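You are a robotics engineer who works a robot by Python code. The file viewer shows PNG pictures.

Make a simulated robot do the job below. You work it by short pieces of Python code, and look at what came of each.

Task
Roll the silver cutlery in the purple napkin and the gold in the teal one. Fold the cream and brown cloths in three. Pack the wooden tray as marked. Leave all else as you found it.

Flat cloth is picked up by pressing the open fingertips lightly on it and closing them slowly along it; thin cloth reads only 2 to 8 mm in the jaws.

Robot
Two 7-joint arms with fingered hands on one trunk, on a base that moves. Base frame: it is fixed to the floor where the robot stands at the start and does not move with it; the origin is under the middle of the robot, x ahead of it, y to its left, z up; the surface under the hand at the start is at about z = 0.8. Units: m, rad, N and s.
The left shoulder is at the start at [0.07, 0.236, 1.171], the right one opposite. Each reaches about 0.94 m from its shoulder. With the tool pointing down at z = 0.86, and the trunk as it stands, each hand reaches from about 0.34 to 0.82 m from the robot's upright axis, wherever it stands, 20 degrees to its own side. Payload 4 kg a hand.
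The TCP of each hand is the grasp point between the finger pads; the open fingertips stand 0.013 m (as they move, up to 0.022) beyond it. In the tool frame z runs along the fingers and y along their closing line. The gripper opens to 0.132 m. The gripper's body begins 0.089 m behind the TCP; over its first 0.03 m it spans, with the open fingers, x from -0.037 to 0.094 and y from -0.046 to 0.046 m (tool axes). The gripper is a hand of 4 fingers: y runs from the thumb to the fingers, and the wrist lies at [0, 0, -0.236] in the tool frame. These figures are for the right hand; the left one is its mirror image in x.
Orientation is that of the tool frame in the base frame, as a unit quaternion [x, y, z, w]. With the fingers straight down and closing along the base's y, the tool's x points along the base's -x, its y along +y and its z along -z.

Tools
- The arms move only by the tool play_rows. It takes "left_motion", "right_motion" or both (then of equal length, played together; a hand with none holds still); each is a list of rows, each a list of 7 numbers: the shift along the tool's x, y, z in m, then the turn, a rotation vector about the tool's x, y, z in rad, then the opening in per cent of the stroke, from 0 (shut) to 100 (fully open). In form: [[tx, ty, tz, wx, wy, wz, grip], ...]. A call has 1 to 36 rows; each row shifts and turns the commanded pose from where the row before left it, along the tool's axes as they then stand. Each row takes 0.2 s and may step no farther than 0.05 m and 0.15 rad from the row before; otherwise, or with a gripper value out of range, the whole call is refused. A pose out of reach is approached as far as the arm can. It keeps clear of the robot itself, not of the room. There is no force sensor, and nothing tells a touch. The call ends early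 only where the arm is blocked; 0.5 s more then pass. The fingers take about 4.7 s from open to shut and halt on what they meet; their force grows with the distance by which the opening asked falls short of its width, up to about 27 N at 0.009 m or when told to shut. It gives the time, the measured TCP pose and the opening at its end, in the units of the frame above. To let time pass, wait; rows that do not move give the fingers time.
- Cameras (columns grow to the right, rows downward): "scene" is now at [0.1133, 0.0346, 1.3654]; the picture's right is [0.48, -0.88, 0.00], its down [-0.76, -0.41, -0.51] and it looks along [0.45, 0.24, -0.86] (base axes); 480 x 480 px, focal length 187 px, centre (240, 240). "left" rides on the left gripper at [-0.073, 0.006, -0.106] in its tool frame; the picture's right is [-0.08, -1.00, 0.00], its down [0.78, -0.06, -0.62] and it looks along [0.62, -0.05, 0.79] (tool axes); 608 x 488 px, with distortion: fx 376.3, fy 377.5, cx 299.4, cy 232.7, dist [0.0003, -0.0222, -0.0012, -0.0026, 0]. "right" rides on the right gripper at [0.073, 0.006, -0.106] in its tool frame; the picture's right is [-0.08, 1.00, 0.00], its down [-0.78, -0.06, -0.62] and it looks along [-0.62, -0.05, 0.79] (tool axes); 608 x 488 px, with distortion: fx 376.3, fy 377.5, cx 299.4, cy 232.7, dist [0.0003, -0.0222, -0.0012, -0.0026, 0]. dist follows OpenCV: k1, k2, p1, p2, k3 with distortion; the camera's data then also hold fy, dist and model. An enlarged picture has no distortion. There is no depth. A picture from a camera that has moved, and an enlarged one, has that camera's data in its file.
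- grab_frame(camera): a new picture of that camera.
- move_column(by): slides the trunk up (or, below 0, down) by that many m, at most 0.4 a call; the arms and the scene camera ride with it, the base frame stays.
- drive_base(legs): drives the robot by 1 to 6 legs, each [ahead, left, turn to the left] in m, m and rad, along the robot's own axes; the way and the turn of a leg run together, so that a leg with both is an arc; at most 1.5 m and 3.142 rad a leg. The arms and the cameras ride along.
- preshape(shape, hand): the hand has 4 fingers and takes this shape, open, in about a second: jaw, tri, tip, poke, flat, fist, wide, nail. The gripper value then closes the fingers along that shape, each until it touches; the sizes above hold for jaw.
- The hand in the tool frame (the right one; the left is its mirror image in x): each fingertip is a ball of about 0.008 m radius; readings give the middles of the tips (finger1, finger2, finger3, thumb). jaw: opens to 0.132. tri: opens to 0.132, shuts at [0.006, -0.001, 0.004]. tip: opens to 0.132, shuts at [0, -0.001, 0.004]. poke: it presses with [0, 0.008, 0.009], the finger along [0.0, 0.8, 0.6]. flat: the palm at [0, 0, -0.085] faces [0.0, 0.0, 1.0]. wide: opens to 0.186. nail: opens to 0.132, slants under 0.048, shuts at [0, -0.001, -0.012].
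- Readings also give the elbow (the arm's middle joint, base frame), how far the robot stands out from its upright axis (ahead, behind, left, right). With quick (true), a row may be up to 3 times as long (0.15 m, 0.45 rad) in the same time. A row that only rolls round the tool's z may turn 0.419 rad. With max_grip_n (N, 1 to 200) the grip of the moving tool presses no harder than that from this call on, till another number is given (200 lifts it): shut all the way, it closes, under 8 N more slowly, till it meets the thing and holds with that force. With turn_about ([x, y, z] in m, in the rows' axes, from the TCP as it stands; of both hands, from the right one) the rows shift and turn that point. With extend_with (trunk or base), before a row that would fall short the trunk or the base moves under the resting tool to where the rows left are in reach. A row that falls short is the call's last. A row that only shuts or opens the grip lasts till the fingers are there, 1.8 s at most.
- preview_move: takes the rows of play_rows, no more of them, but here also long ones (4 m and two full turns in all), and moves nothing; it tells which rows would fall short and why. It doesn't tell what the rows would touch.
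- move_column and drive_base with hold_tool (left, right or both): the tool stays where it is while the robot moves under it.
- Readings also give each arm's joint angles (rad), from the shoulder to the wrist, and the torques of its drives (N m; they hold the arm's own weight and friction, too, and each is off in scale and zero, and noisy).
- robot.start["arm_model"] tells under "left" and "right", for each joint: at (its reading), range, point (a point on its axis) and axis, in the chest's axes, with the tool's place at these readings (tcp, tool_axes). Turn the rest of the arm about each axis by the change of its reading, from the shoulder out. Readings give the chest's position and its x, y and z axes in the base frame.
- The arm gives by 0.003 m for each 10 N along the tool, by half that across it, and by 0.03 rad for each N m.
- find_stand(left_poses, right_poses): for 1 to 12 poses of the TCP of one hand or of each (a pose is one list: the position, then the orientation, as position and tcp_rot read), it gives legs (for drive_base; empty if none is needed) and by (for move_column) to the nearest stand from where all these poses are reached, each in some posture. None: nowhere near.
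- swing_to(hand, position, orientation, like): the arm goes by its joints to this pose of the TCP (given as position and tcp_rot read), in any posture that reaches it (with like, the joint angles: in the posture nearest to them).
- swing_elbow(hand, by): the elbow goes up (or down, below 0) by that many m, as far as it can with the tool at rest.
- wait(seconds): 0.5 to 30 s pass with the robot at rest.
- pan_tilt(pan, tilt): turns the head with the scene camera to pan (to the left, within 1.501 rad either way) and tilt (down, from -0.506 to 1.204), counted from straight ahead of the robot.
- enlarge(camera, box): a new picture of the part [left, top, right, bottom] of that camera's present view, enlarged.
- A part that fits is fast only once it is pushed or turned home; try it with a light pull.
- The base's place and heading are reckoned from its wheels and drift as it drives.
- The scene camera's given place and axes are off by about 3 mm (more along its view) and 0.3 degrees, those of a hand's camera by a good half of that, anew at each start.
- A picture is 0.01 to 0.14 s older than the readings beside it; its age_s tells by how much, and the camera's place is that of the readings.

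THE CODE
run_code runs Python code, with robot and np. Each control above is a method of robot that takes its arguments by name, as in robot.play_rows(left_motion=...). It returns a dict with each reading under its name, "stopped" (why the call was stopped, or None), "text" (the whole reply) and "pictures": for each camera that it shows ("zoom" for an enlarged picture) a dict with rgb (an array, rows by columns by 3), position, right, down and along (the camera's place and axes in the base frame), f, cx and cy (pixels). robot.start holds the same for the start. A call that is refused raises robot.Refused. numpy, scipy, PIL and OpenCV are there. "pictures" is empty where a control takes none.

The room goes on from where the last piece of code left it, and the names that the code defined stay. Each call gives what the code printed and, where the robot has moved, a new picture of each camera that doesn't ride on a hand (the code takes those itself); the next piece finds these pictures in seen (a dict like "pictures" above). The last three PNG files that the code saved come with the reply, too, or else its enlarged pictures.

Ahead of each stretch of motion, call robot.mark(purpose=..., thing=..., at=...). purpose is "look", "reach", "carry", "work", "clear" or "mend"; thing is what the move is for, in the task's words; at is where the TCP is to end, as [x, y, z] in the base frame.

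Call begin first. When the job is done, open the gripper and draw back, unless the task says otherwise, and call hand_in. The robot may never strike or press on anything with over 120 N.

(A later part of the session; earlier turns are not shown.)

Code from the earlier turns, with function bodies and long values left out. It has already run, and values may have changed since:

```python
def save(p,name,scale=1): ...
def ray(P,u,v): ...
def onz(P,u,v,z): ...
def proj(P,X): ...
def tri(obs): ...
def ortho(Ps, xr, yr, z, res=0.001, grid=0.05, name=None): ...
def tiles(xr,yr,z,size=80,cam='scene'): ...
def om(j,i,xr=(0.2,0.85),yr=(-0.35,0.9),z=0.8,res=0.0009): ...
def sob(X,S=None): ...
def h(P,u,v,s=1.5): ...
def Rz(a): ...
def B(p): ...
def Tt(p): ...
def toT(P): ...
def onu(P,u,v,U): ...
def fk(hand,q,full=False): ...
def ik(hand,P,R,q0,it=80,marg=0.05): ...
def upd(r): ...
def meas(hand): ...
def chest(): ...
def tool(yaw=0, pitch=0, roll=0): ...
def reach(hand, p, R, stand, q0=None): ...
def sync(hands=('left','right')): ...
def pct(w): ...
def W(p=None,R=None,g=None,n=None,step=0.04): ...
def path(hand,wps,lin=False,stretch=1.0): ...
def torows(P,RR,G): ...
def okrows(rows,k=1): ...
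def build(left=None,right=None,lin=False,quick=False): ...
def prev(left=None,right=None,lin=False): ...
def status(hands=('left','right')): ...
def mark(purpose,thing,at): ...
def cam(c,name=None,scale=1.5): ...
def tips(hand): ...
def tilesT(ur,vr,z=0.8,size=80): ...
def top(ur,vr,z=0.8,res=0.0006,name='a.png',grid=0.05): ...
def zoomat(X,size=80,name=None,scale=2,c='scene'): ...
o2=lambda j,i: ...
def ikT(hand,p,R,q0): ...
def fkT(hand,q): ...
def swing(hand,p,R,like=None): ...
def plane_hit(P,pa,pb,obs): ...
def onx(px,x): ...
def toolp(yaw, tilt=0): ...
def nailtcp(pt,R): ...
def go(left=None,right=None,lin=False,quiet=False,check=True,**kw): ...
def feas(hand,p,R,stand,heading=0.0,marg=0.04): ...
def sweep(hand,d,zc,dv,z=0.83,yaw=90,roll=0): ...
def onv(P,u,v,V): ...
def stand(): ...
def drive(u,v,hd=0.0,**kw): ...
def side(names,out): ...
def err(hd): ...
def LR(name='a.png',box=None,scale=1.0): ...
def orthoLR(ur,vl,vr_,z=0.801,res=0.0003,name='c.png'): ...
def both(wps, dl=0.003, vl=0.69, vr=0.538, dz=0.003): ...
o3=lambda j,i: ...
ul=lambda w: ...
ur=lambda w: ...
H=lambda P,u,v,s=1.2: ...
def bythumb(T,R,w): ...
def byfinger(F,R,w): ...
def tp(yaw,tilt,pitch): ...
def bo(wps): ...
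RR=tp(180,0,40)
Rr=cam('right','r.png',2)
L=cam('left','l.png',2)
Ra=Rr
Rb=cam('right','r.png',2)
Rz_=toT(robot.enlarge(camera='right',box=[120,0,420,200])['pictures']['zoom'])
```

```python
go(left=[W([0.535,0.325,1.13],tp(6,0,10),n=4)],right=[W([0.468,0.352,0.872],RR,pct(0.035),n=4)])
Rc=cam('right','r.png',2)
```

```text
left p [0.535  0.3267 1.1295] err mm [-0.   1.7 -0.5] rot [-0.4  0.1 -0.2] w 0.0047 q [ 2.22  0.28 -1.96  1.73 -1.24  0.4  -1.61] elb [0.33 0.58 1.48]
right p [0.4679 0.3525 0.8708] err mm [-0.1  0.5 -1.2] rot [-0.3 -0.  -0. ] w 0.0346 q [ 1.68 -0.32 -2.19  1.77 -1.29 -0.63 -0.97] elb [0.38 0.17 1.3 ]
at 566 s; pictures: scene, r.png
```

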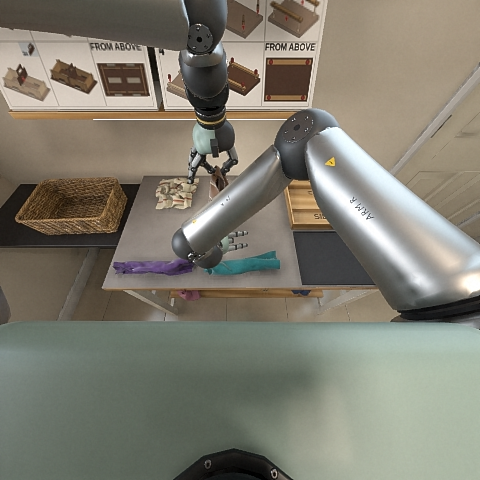

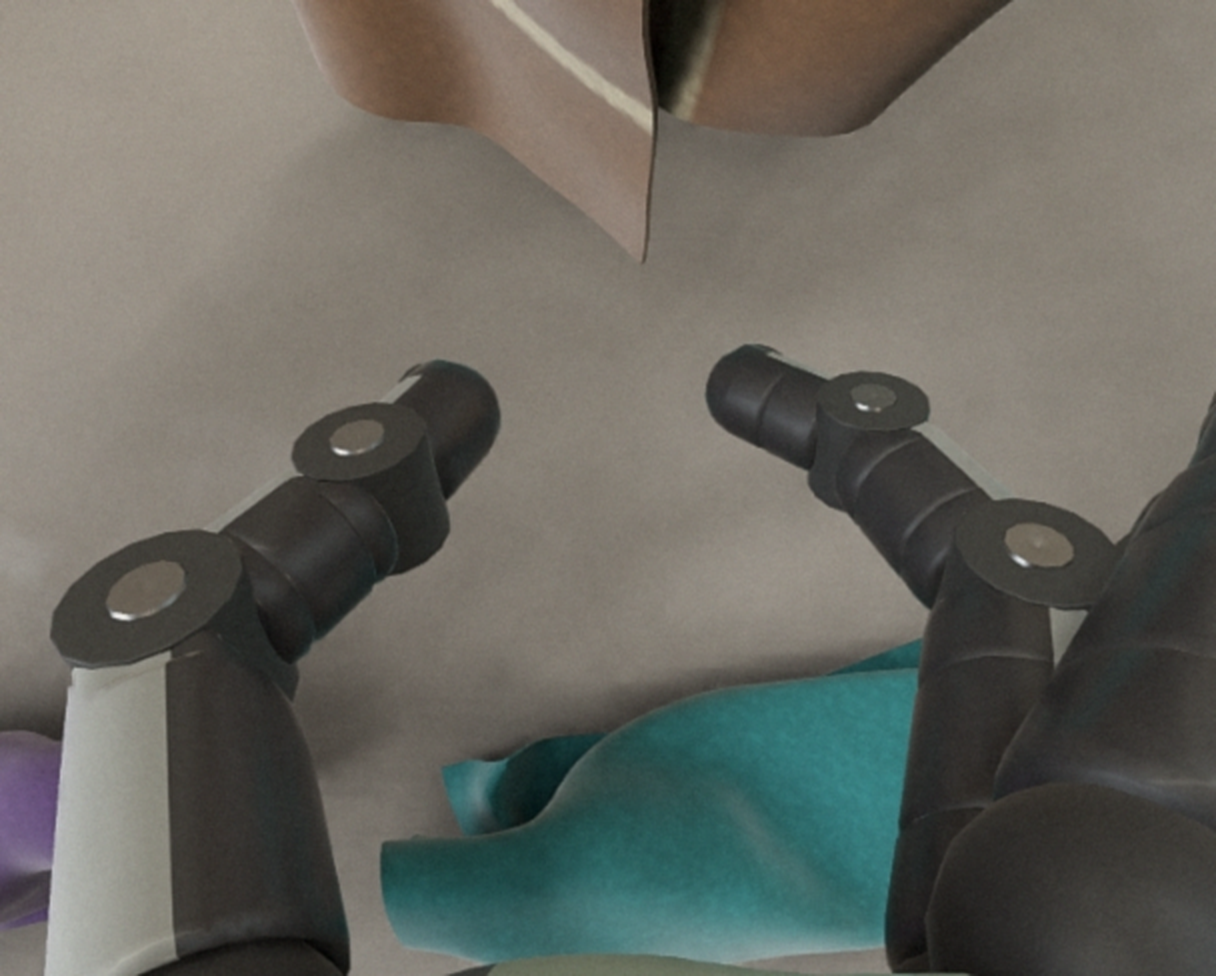

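```python
print([onz(Rc,641/2,262/2,z).round(3) for z in (0.83,0.84,0.85)])
go(right=[W([0.49,0.346,0.848],RR,pct(0.035),n=3)])
Rd=cam('right','r.png',2)
```

```text
[array([0.507, 0.343, 0.83 ]), array([0.504, 0.343, 0.84 ]), array([0.501, 0.343, 0.85 ])]
right p [0.4896 0.3463 0.8475] err mm [-0.4  0.3 -0.5] rot [-0.3 -0.  -0. ] w 0.0359 q [ 1.59 -0.25 -2.2   1.69 -1.23 -0.7  -1.11] elb [0.38 0.15 1.27]
at 570 s; pictures: scene, r.png
```

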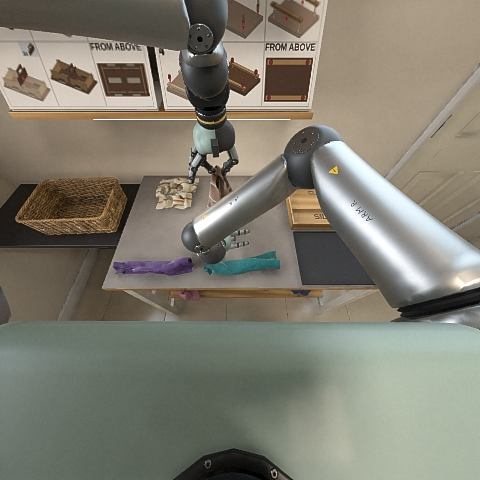

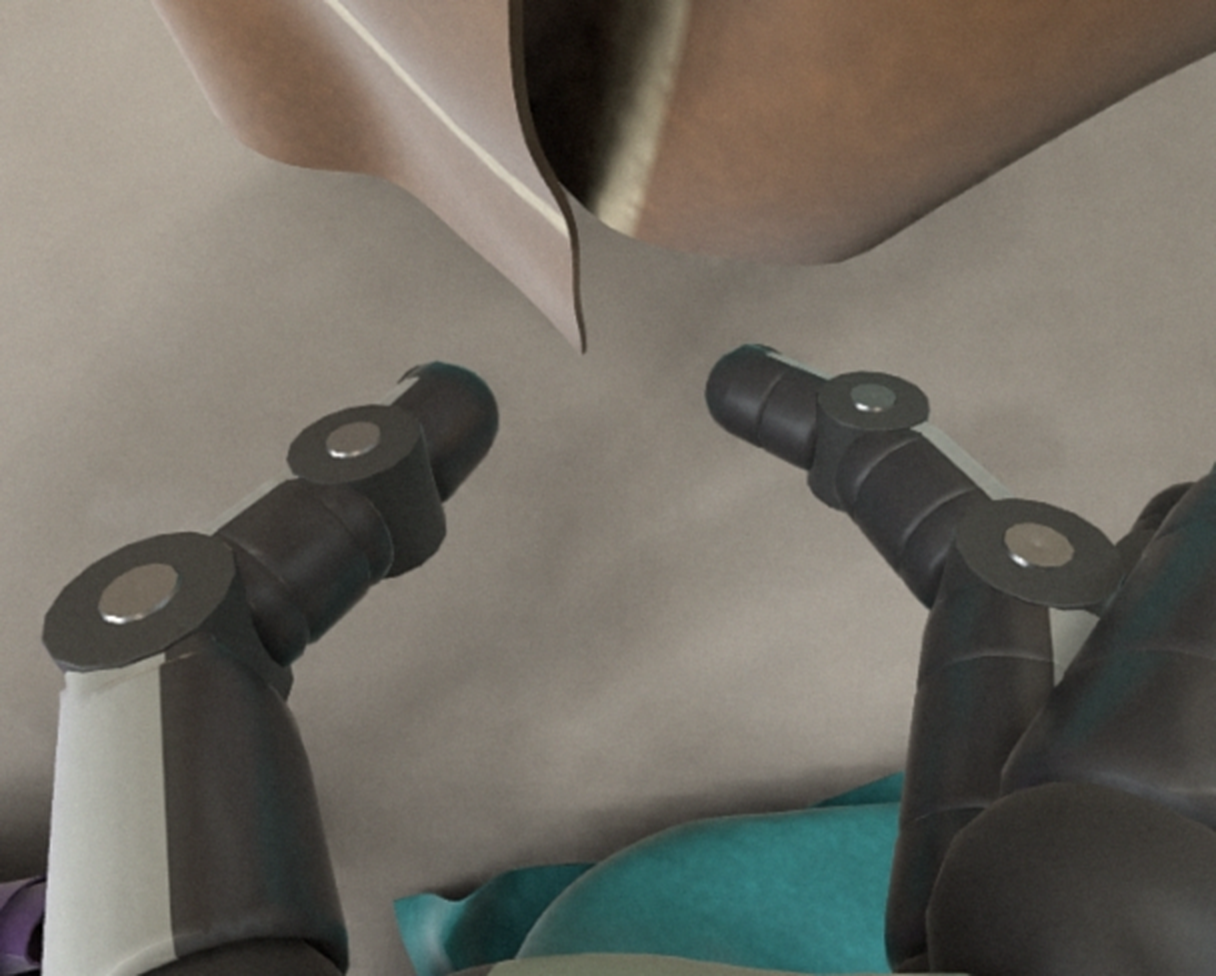

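```python
for nm,a,b in [('tip',(641,262),(584,353)),('stripeL',(652,127),(567,228)),('stripeR',(684,119),(618,228)),('bot',(850,133),(835,262))]:
    print(nm,tri([h(Rc,*a,2),h(Rd,*b,2)]))
print([onz(Rd,584/2,353/2,z).round(3) for z in (0.83,0.84,0.85)])
print(tips('right').round(3))
```

```text
tip (array([0.49527963, 0.34585851, 0.87266441]), [0.0020168500209900423, 0.0020168500209900844])
stripeL (array([0.49664041, 0.34468594, 0.9172168 ]), [0.0017573437142869549, 0.00175734371428724])
stripeR (array([0.4972046 , 0.34086887, 0.91625372]), [0.0013246277096461852, 0.0013246277096462407])
bot (array([0.49460744, 0.32262431, 0.91387855]), [0.001682792287148829, 0.0016827922871488132])
[array([0.504, 0.35 , 0.83 ]), array([0.503, 0.349, 0.84 ]), array([0.501, 0.349, 0.85 ])]
[[0.5   0.243 0.871]
 [0.493 0.32  0.844]
 [0.465 0.245 0.841]
 [0.492 0.373 0.845]]
at 570 s; pictures: none, as the robot has not moved
```

```python
Rd2=cam('right','r1.png',1.5)
go(right=[W([0.486,0.353,0.874],RR,pct(0.035),n=3)])
Re=cam('right','r2.png',1.5)
side(['r1.png','r2.png'],'a.png')
```

```text
right p [0.4853 0.3536 0.8737] err mm [-0.7  0.6 -0.3] rot [-0.3 -0.  -0. ] w 0.0359 q [ 1.64 -0.26 -2.14  1.73 -1.29 -0.66 -1.08] elb [0.38 0.15 1.29]
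at 574 s; pictures: scene, a.png
```

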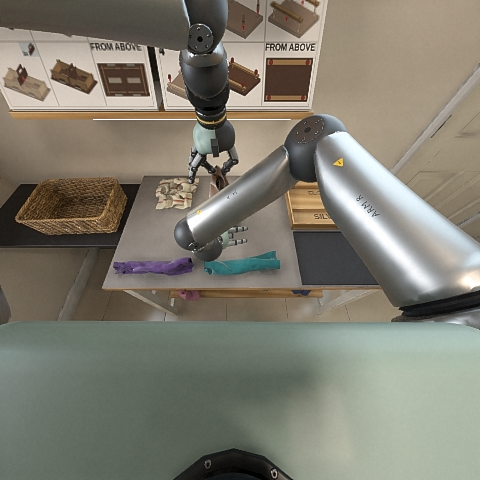

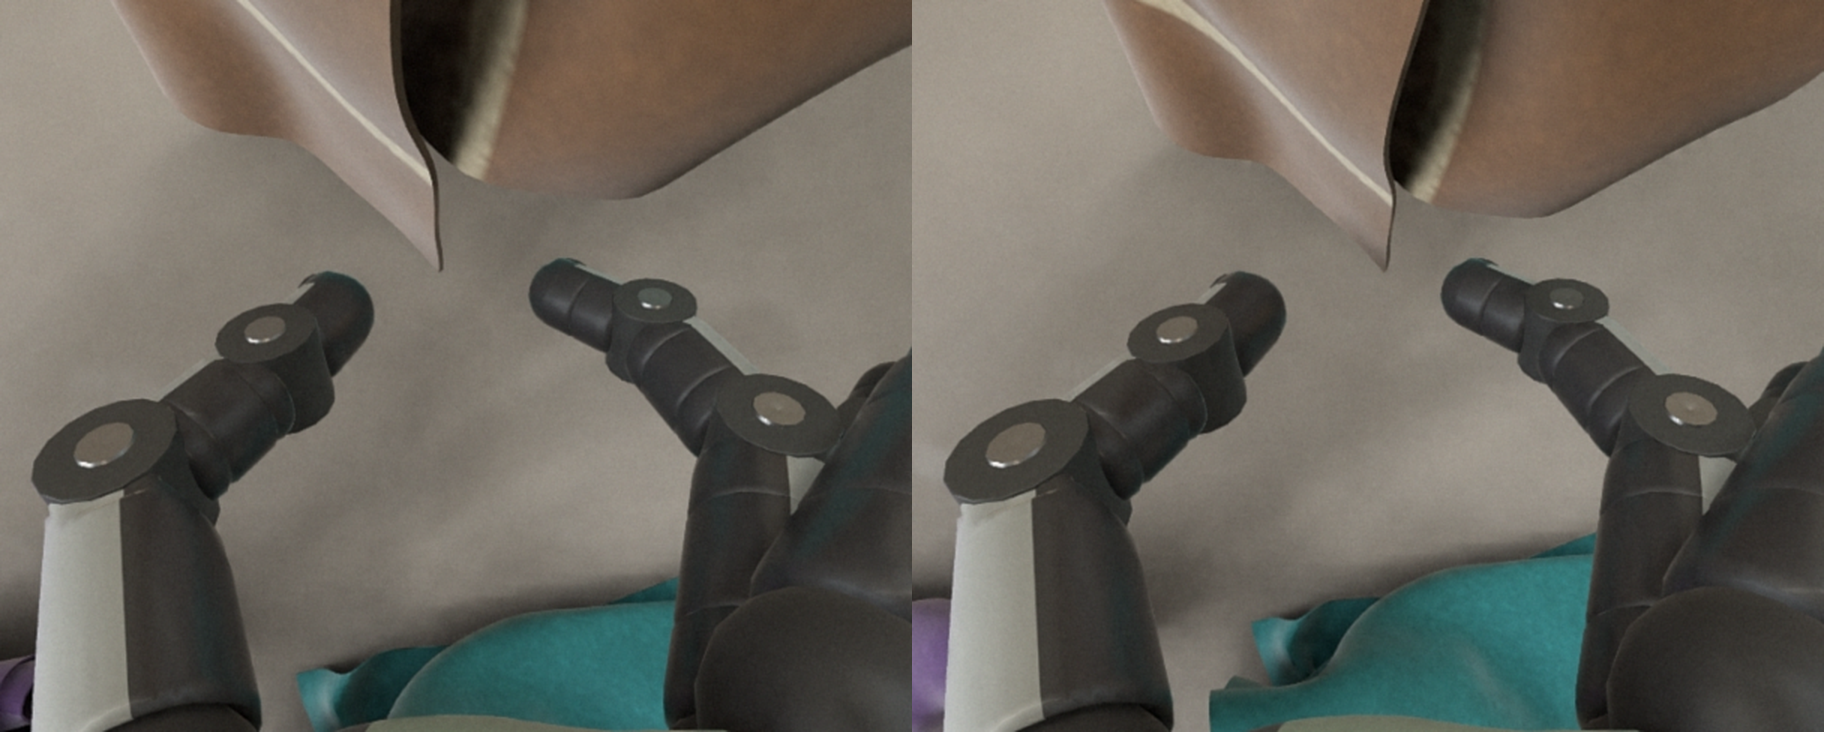

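```python
for nm,a,b in [('tip',(441,270),(1386-912,270)),('stripeL',(432,183),(1391-912,203)),('stripeR',(468,175),(1421-912,199)),('bot',(635,198),(1543-912,216)),('l',(195,122),(1172-912,148))]:
    print(nm,tri([h(Rd2,*a),h(Re,*b)]))
```

```text
tip (array([0.49769163, 0.34783732, 0.85954204]), [5.7506187168978546e-05, 5.7506187169087596e-05])
stripeL (array([0.50381583, 0.34659716, 0.89588899]), [0.00015059998224601438, 0.00015059998224602962])
stripeR (array([0.50220751, 0.34144997, 0.90265992]), [0.00010823296797948287, 0.00010823296797944474])
bot (array([0.49946863, 0.31824079, 0.89609274]), [0.00013702632700029777, 0.00013702632700031428])
l (array([0.54186246, 0.40825986, 0.8394497 ]), [0.00047297881998293754, 0.00047297881998277643])
at 574 s; pictures: none, as the robot has not moved
```

```python
RR=Rz(np.radians(25))@tp(180,0,40)
Pn=np.array([0.509,0.358,0.873]); p=Pn-RR@[0,-0.001,0.004]
mark('reach','brown cloth, hanging corner',p)
go(right=[W(p+[-0.012,-0.004,0],RR,pct(0.028),n=4),W(p,RR,pct(0.026),n=2)])
cam('right','r1.png',1.5)
go(right=[W(g=0,n=6),W(n=2)])
cam('right','r2.png',1.5)
side(['r1.png','r2.png'],'a.png')
```

```text
right p [0.5061 0.356  0.8763] err mm [-1.  -0.   0.2] rot [-0.2 -0.   0. ] w 0.0241 q [ 1.72 -0.01 -2.24  1.87 -0.72 -0.73 -1.83] elb [0.4  0.06 1.32]
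right p [0.5061 0.3562 0.8759] err mm [-1.   0.2 -0.2] rot [-0.3 -0.1 -0. ] w 0.0065 q [ 1.72 -0.01 -2.25  1.87 -0.72 -0.73 -1.83] elb [0.4  0.07 1.32]
at 579 s; pictures: scene, a.png
```

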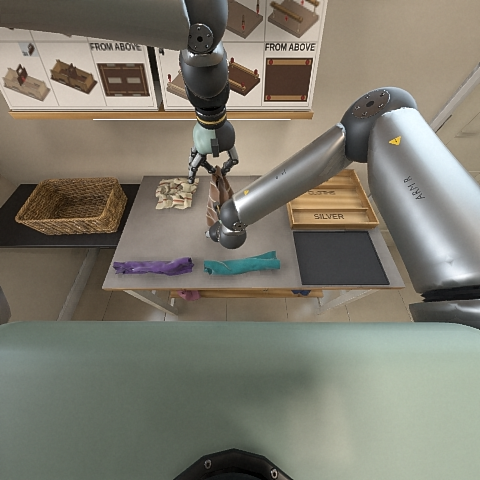

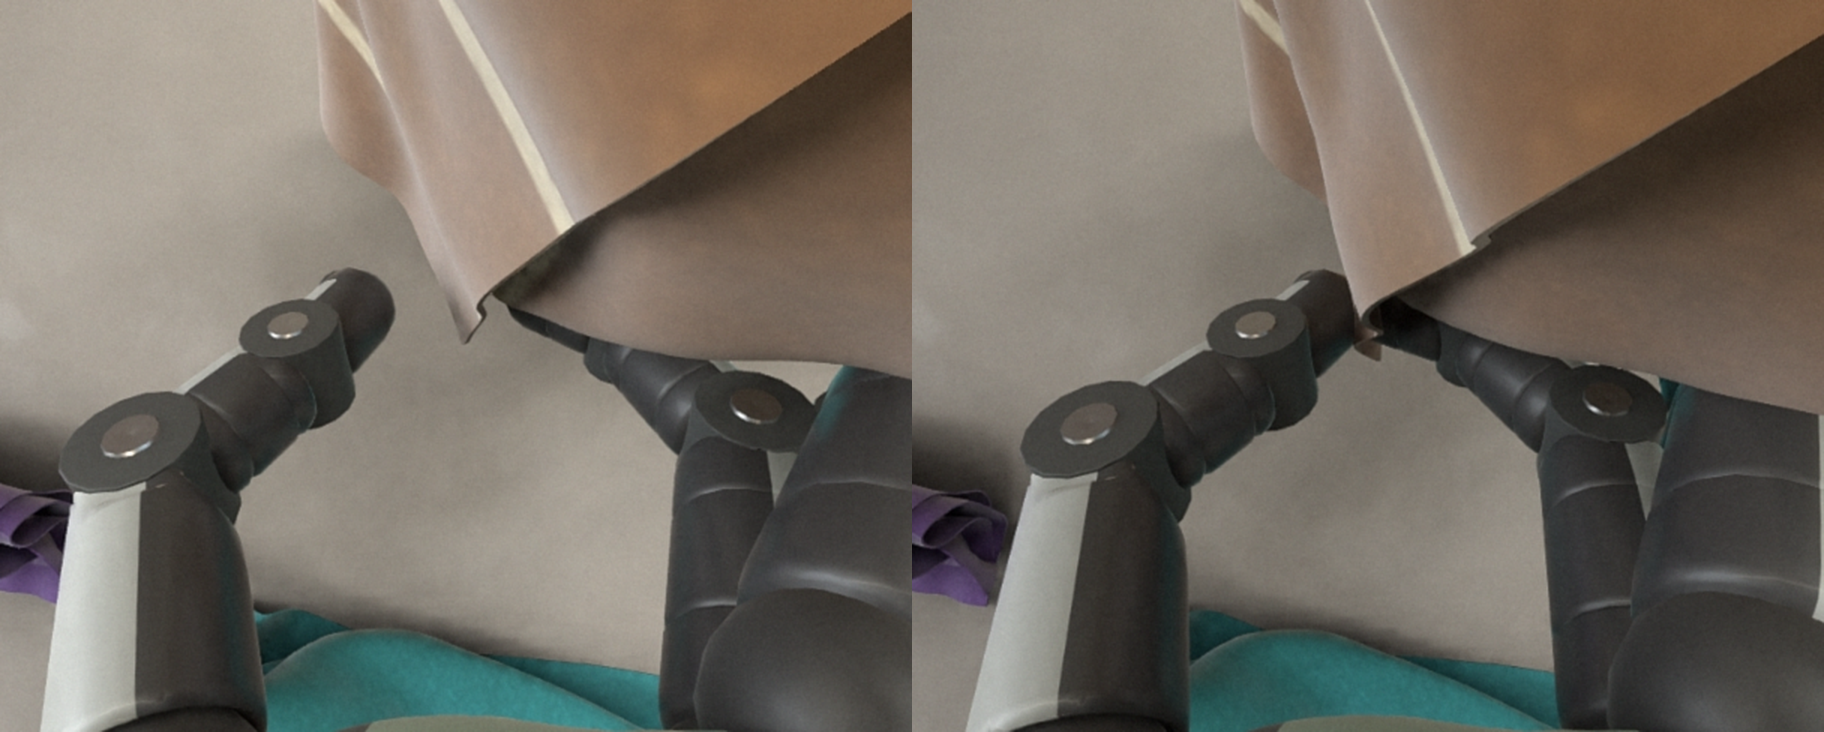

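```python
mark('work','brown cloth, shake it out',[0.535,0.22,1.13])
go(right=[W([0.47,0.29,0.905],Rz(np.radians(15))@tp(180,0,34),n=3),W([0.48,0.20,0.99],tp(185,0,22),n=4),W([0.50,0.185,1.04],tp(182,0,16),n=2)],
   left=[W([0.535,0.37,1.11],tp(4,0,12),n=3),W([0.525,0.42,1.04],tp(2,0,18),n=4),W([0.515,0.42,1.00],tp(0,0,22),n=2)])
zoomat([0.52,0.30,0.92],120,'z1.png',2)
LR('a.png')
```

```text
left p [0.5149 0.4204 1.0002] err mm [-0.1  0.4  0.2] rot [-0.4 -0.   0.1] w 0.0034 q [ 2.07  0.55 -2.15  2.13 -1.07 -0.18 -1.63] elb [0.34 0.67 1.42]
right p [0.4995 0.1853 1.0393] err mm [-0.5  0.3 -0.7] rot [-0.3  0.   0. ] w 0.0064 q [ 2.1   0.4  -2.    2.04 -1.18  0.05 -1.58] elb [ 0.35 -0.07  1.44]
at 583 s; pictures: scene, z1.png, a.png
```

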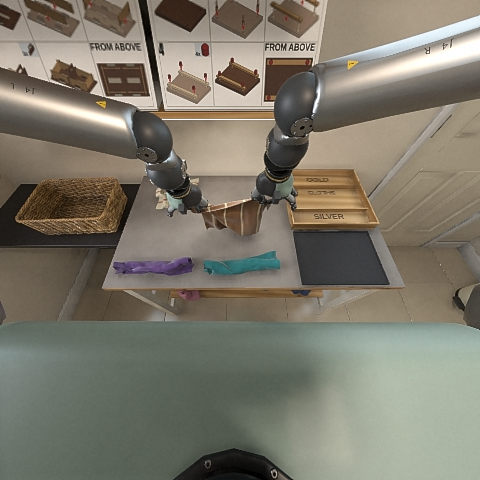

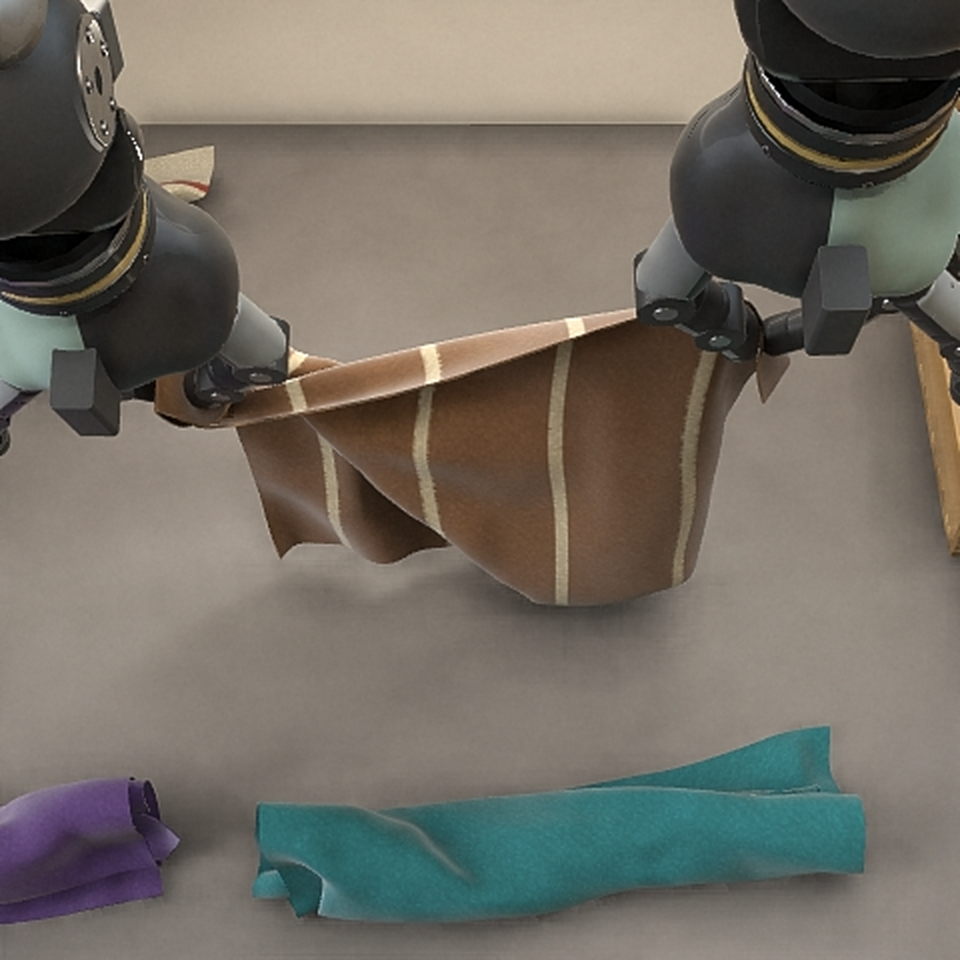

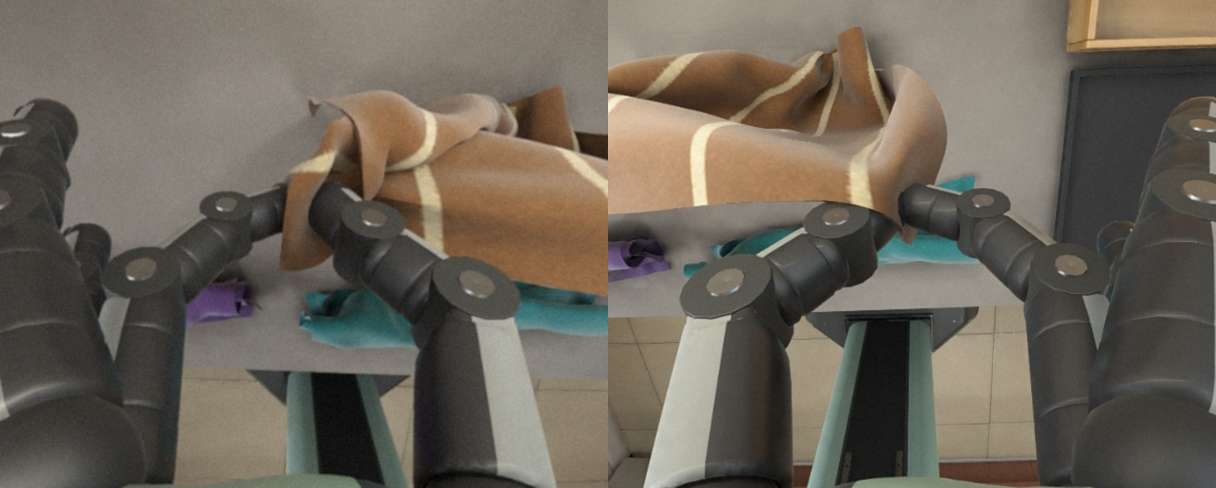

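```python
RL=Rz(np.radians(-25))@tp(0,0,40)
go(right=[W([0.52,0.20,1.10],tp(182,0,12),n=4),W([0.535,0.235,1.135],tp(182,0,10),n=4)],
   left=[W([0.505,0.37,0.935],Rz(np.radians(-14))@tp(0,0,32),n=4),W([0.505,0.285,0.895],RL,n=4)])
mark('clear','brown cloth',[0.47,0.30,0.895])
go(left=[W(g=pct(0.03),n=6),W([0.462,0.30,0.895],RL,pct(0.035),n=3)])
upd(robot.wait(seconds=1.0))
Zs=zoomat([0.53,0.26,0.92],100,'z1.png',2)
La=cam('left','l.png',2)
```

```text
left p [0.505  0.2852 0.8954] err mm [-0.   0.2  0.4] rot [-0.3 -0.   0.2] w 0.0022 q [ 1.69  0.38 -2.2   2.09 -0.65 -0.82 -2.13] elb [0.39 0.61 1.3 ]
right p [0.5355 0.2367 1.1346] err mm [ 0.5  1.7 -0.4] rot [-0.3  0.   0.3] w 0.0064 q [ 2.24  0.22 -1.98  1.69 -1.22  0.44 -1.74] elb [ 0.33 -0.01  1.49]
left p [0.4618 0.3007 0.8955] err mm [-0.2  0.7  0.5] rot [-0.2  0.   0.2] w 0.035 q [ 1.68  0.4  -2.21  2.22 -0.7  -0.92 -2.05] elb [0.38 0.62 1.3 ]
at 590 s; pictures: scene, z1.png, l.png
```

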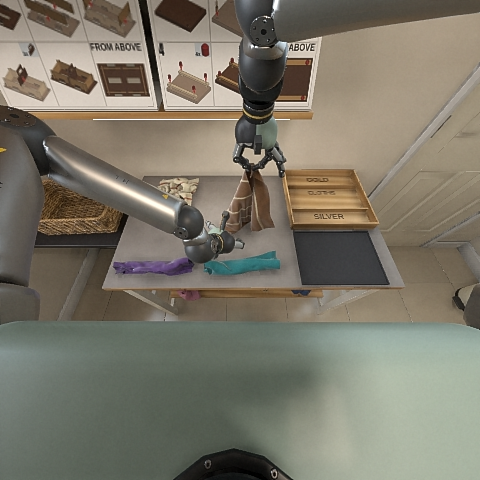

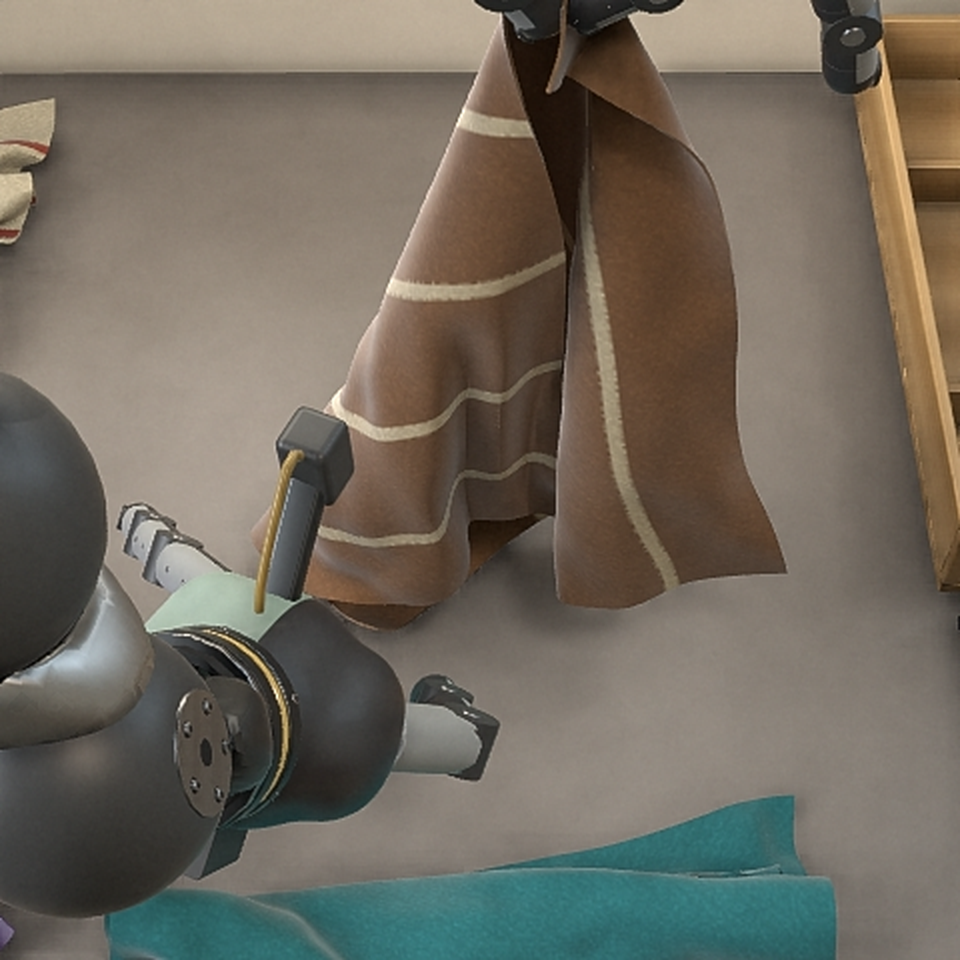

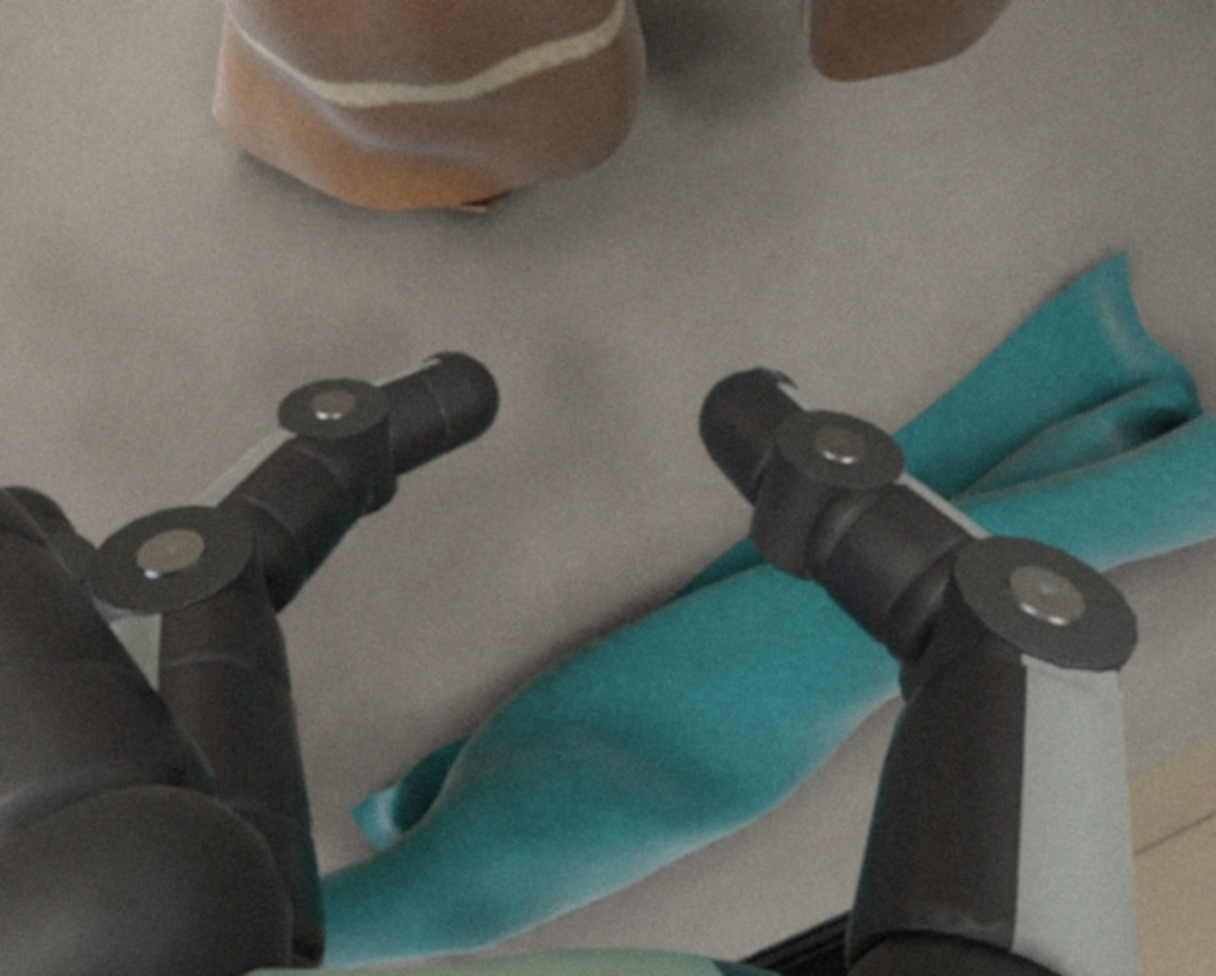

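```python
mark('work','brown cloth, turn its free corner to the left hand',[0.58,0.26,1.205])
go(right=[W([0.56,0.25,1.19],tp(170,0,10),n=4),W([0.585,0.26,1.205],tp(100,0,8),n=12)],
   left=[W([0.45,0.32,0.93],RL,pct(0.04),n=5)])
upd(robot.wait(seconds=1.5))
Zs=zoomat([0.55,0.26,0.98],100,'z1.png',2)
La=cam('left','l.png',2)
```

```text
left p [0.4503 0.3206 0.9297] err mm [ 0.3  0.6 -0.3] rot [-0.2  0.   0.2] w 0.0397 q [ 1.76  0.46 -2.19  2.34 -0.8  -0.9  -1.96] elb [0.37 0.64 1.33]
right p [0.5846 0.2621 1.2045] err mm [-0.4  2.1 -0.5] rot [-0.3  0.2  0.2] w 0.0064 q [ 2.32  0.01 -2.1   1.28 -1.28  0.73 -0.55] elb [0.32 0.06 1.51]
at 596 s; pictures: scene, z1.png, l.png
```

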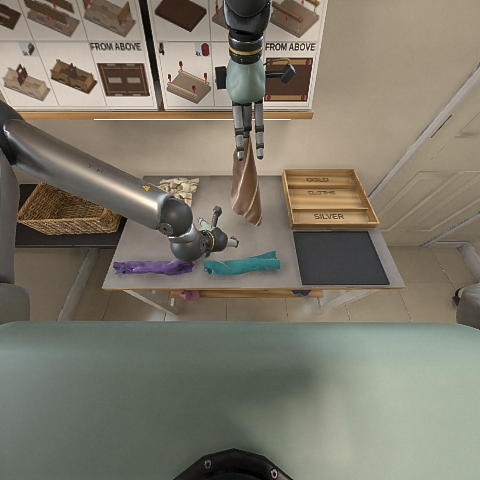

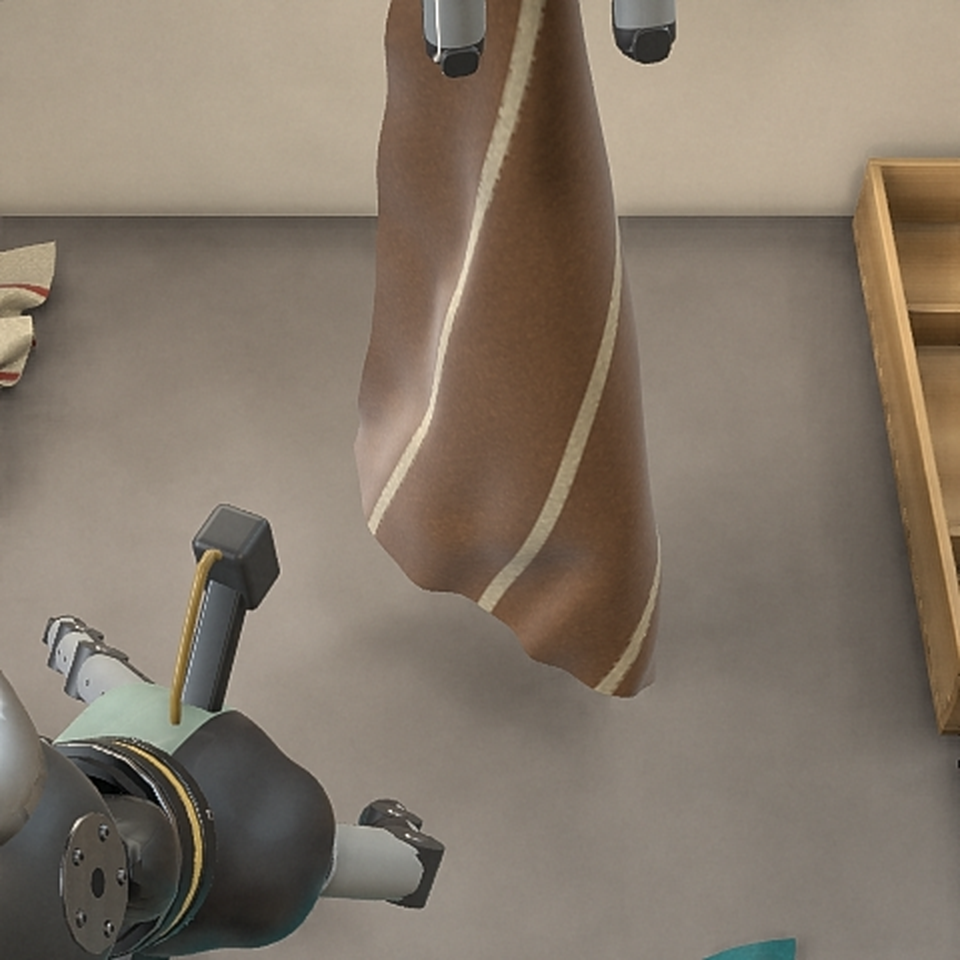

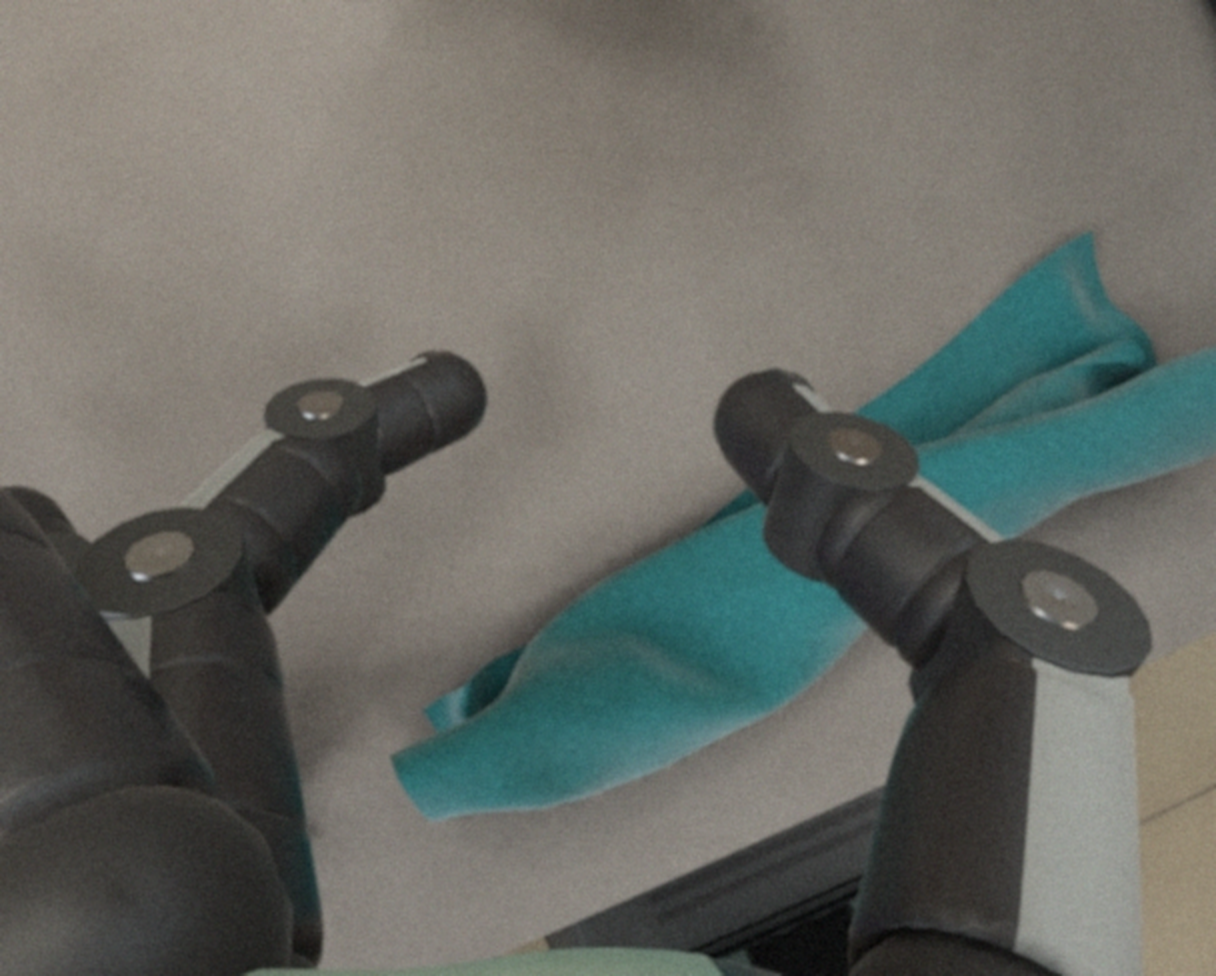

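```python
Rr=cam('right','r.png',2)
Zc=zoomat([0.59,0.30,0.92],36,'z1.png',2)
for z in (0.90,0.92,0.94): print(onz(Zs,357/2,445/2,z).round(3),onz(Zs,373/2,530/2,z).round(3))
```

```text
[0.642 0.314 0.9  ] [0.595 0.306 0.9  ]
[0.624 0.312 0.92 ] [0.578 0.305 0.92 ]
[0.605 0.311 0.94 ] [0.561 0.304 0.94 ]
at 596 s; pictures: r.png, z1.png
```

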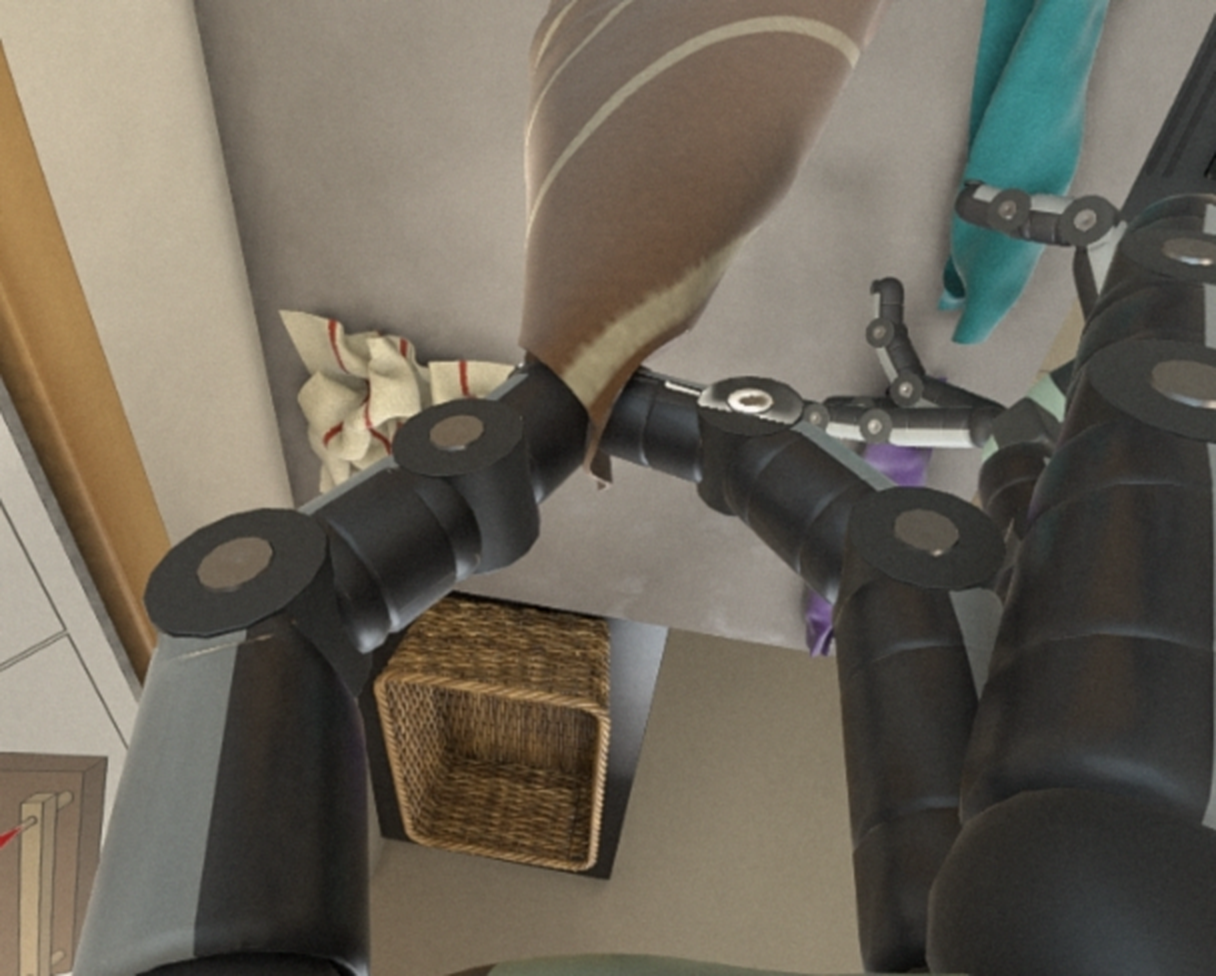

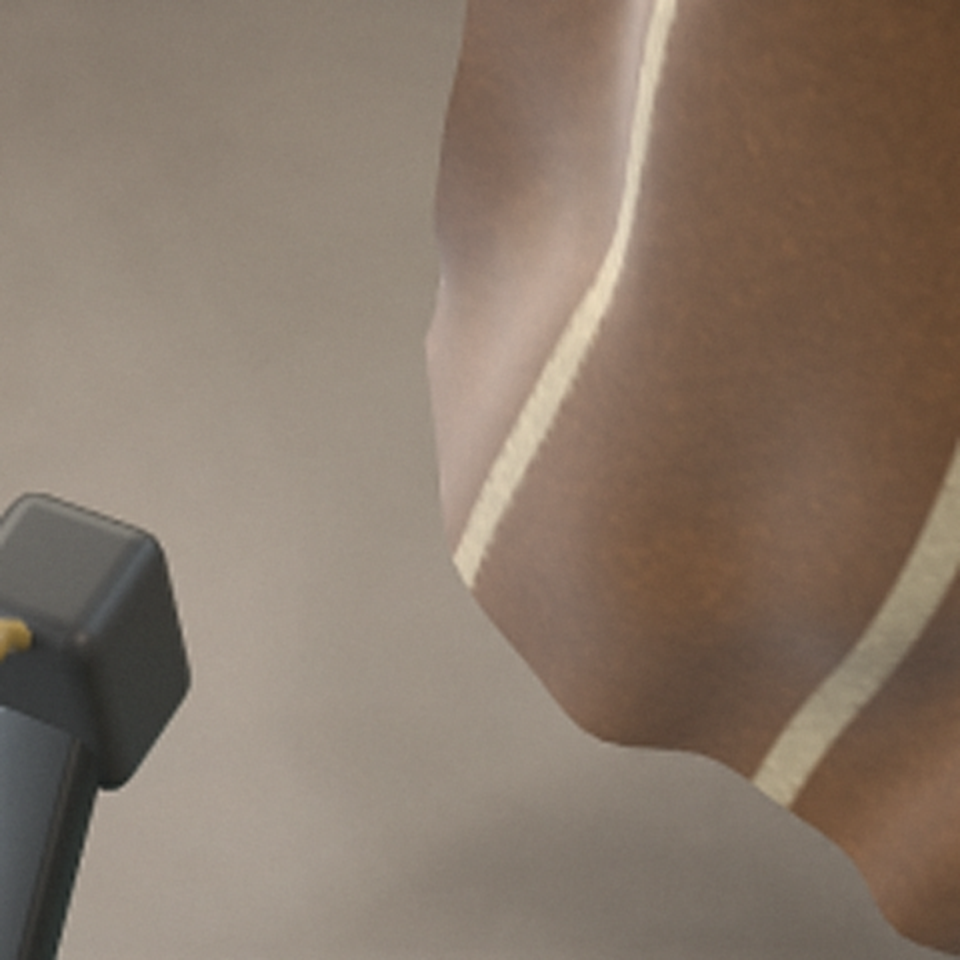

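```python
RL=tool(90,0,-40)
mark('reach','brown cloth, second corner',[0.54,0.30,0.94])
go(right=[W([0.585,0.27,1.205],tp(195,0,8),n=18)],
   left=[W([0.47,0.37,0.95],tool(45,20,-25),pct(0.04),n=8),W([0.53,0.385,0.945],RL,pct(0.04),n=8)])
upd(robot.wait(seconds=1.5))
Zs=zoomat([0.55,0.29,0.96],70,'z1.png',2)
La=cam('left','l.png',2)
```

```text
left p [0.5303 0.3861 0.9446] err mm [ 0.3  1.1 -0.4] rot [-0.3 -0.1  0.1] w 0.0397 q [ 1.59  0.87 -1.9   1.73 -0.7   0.41 -0.6 ] elb [0.3  0.75 1.28]
right p [0.5846 0.2721 1.2048] err mm [-0.4  2.1 -0.2] rot [-0.3  0.  -0.2] w 0.0064 q [ 2.46 -0.07 -2.33  1.36 -0.92  0.89 -1.98] elb [0.29 0.08 1.54]
at 602 s; pictures: scene, z1.png, l.png
```

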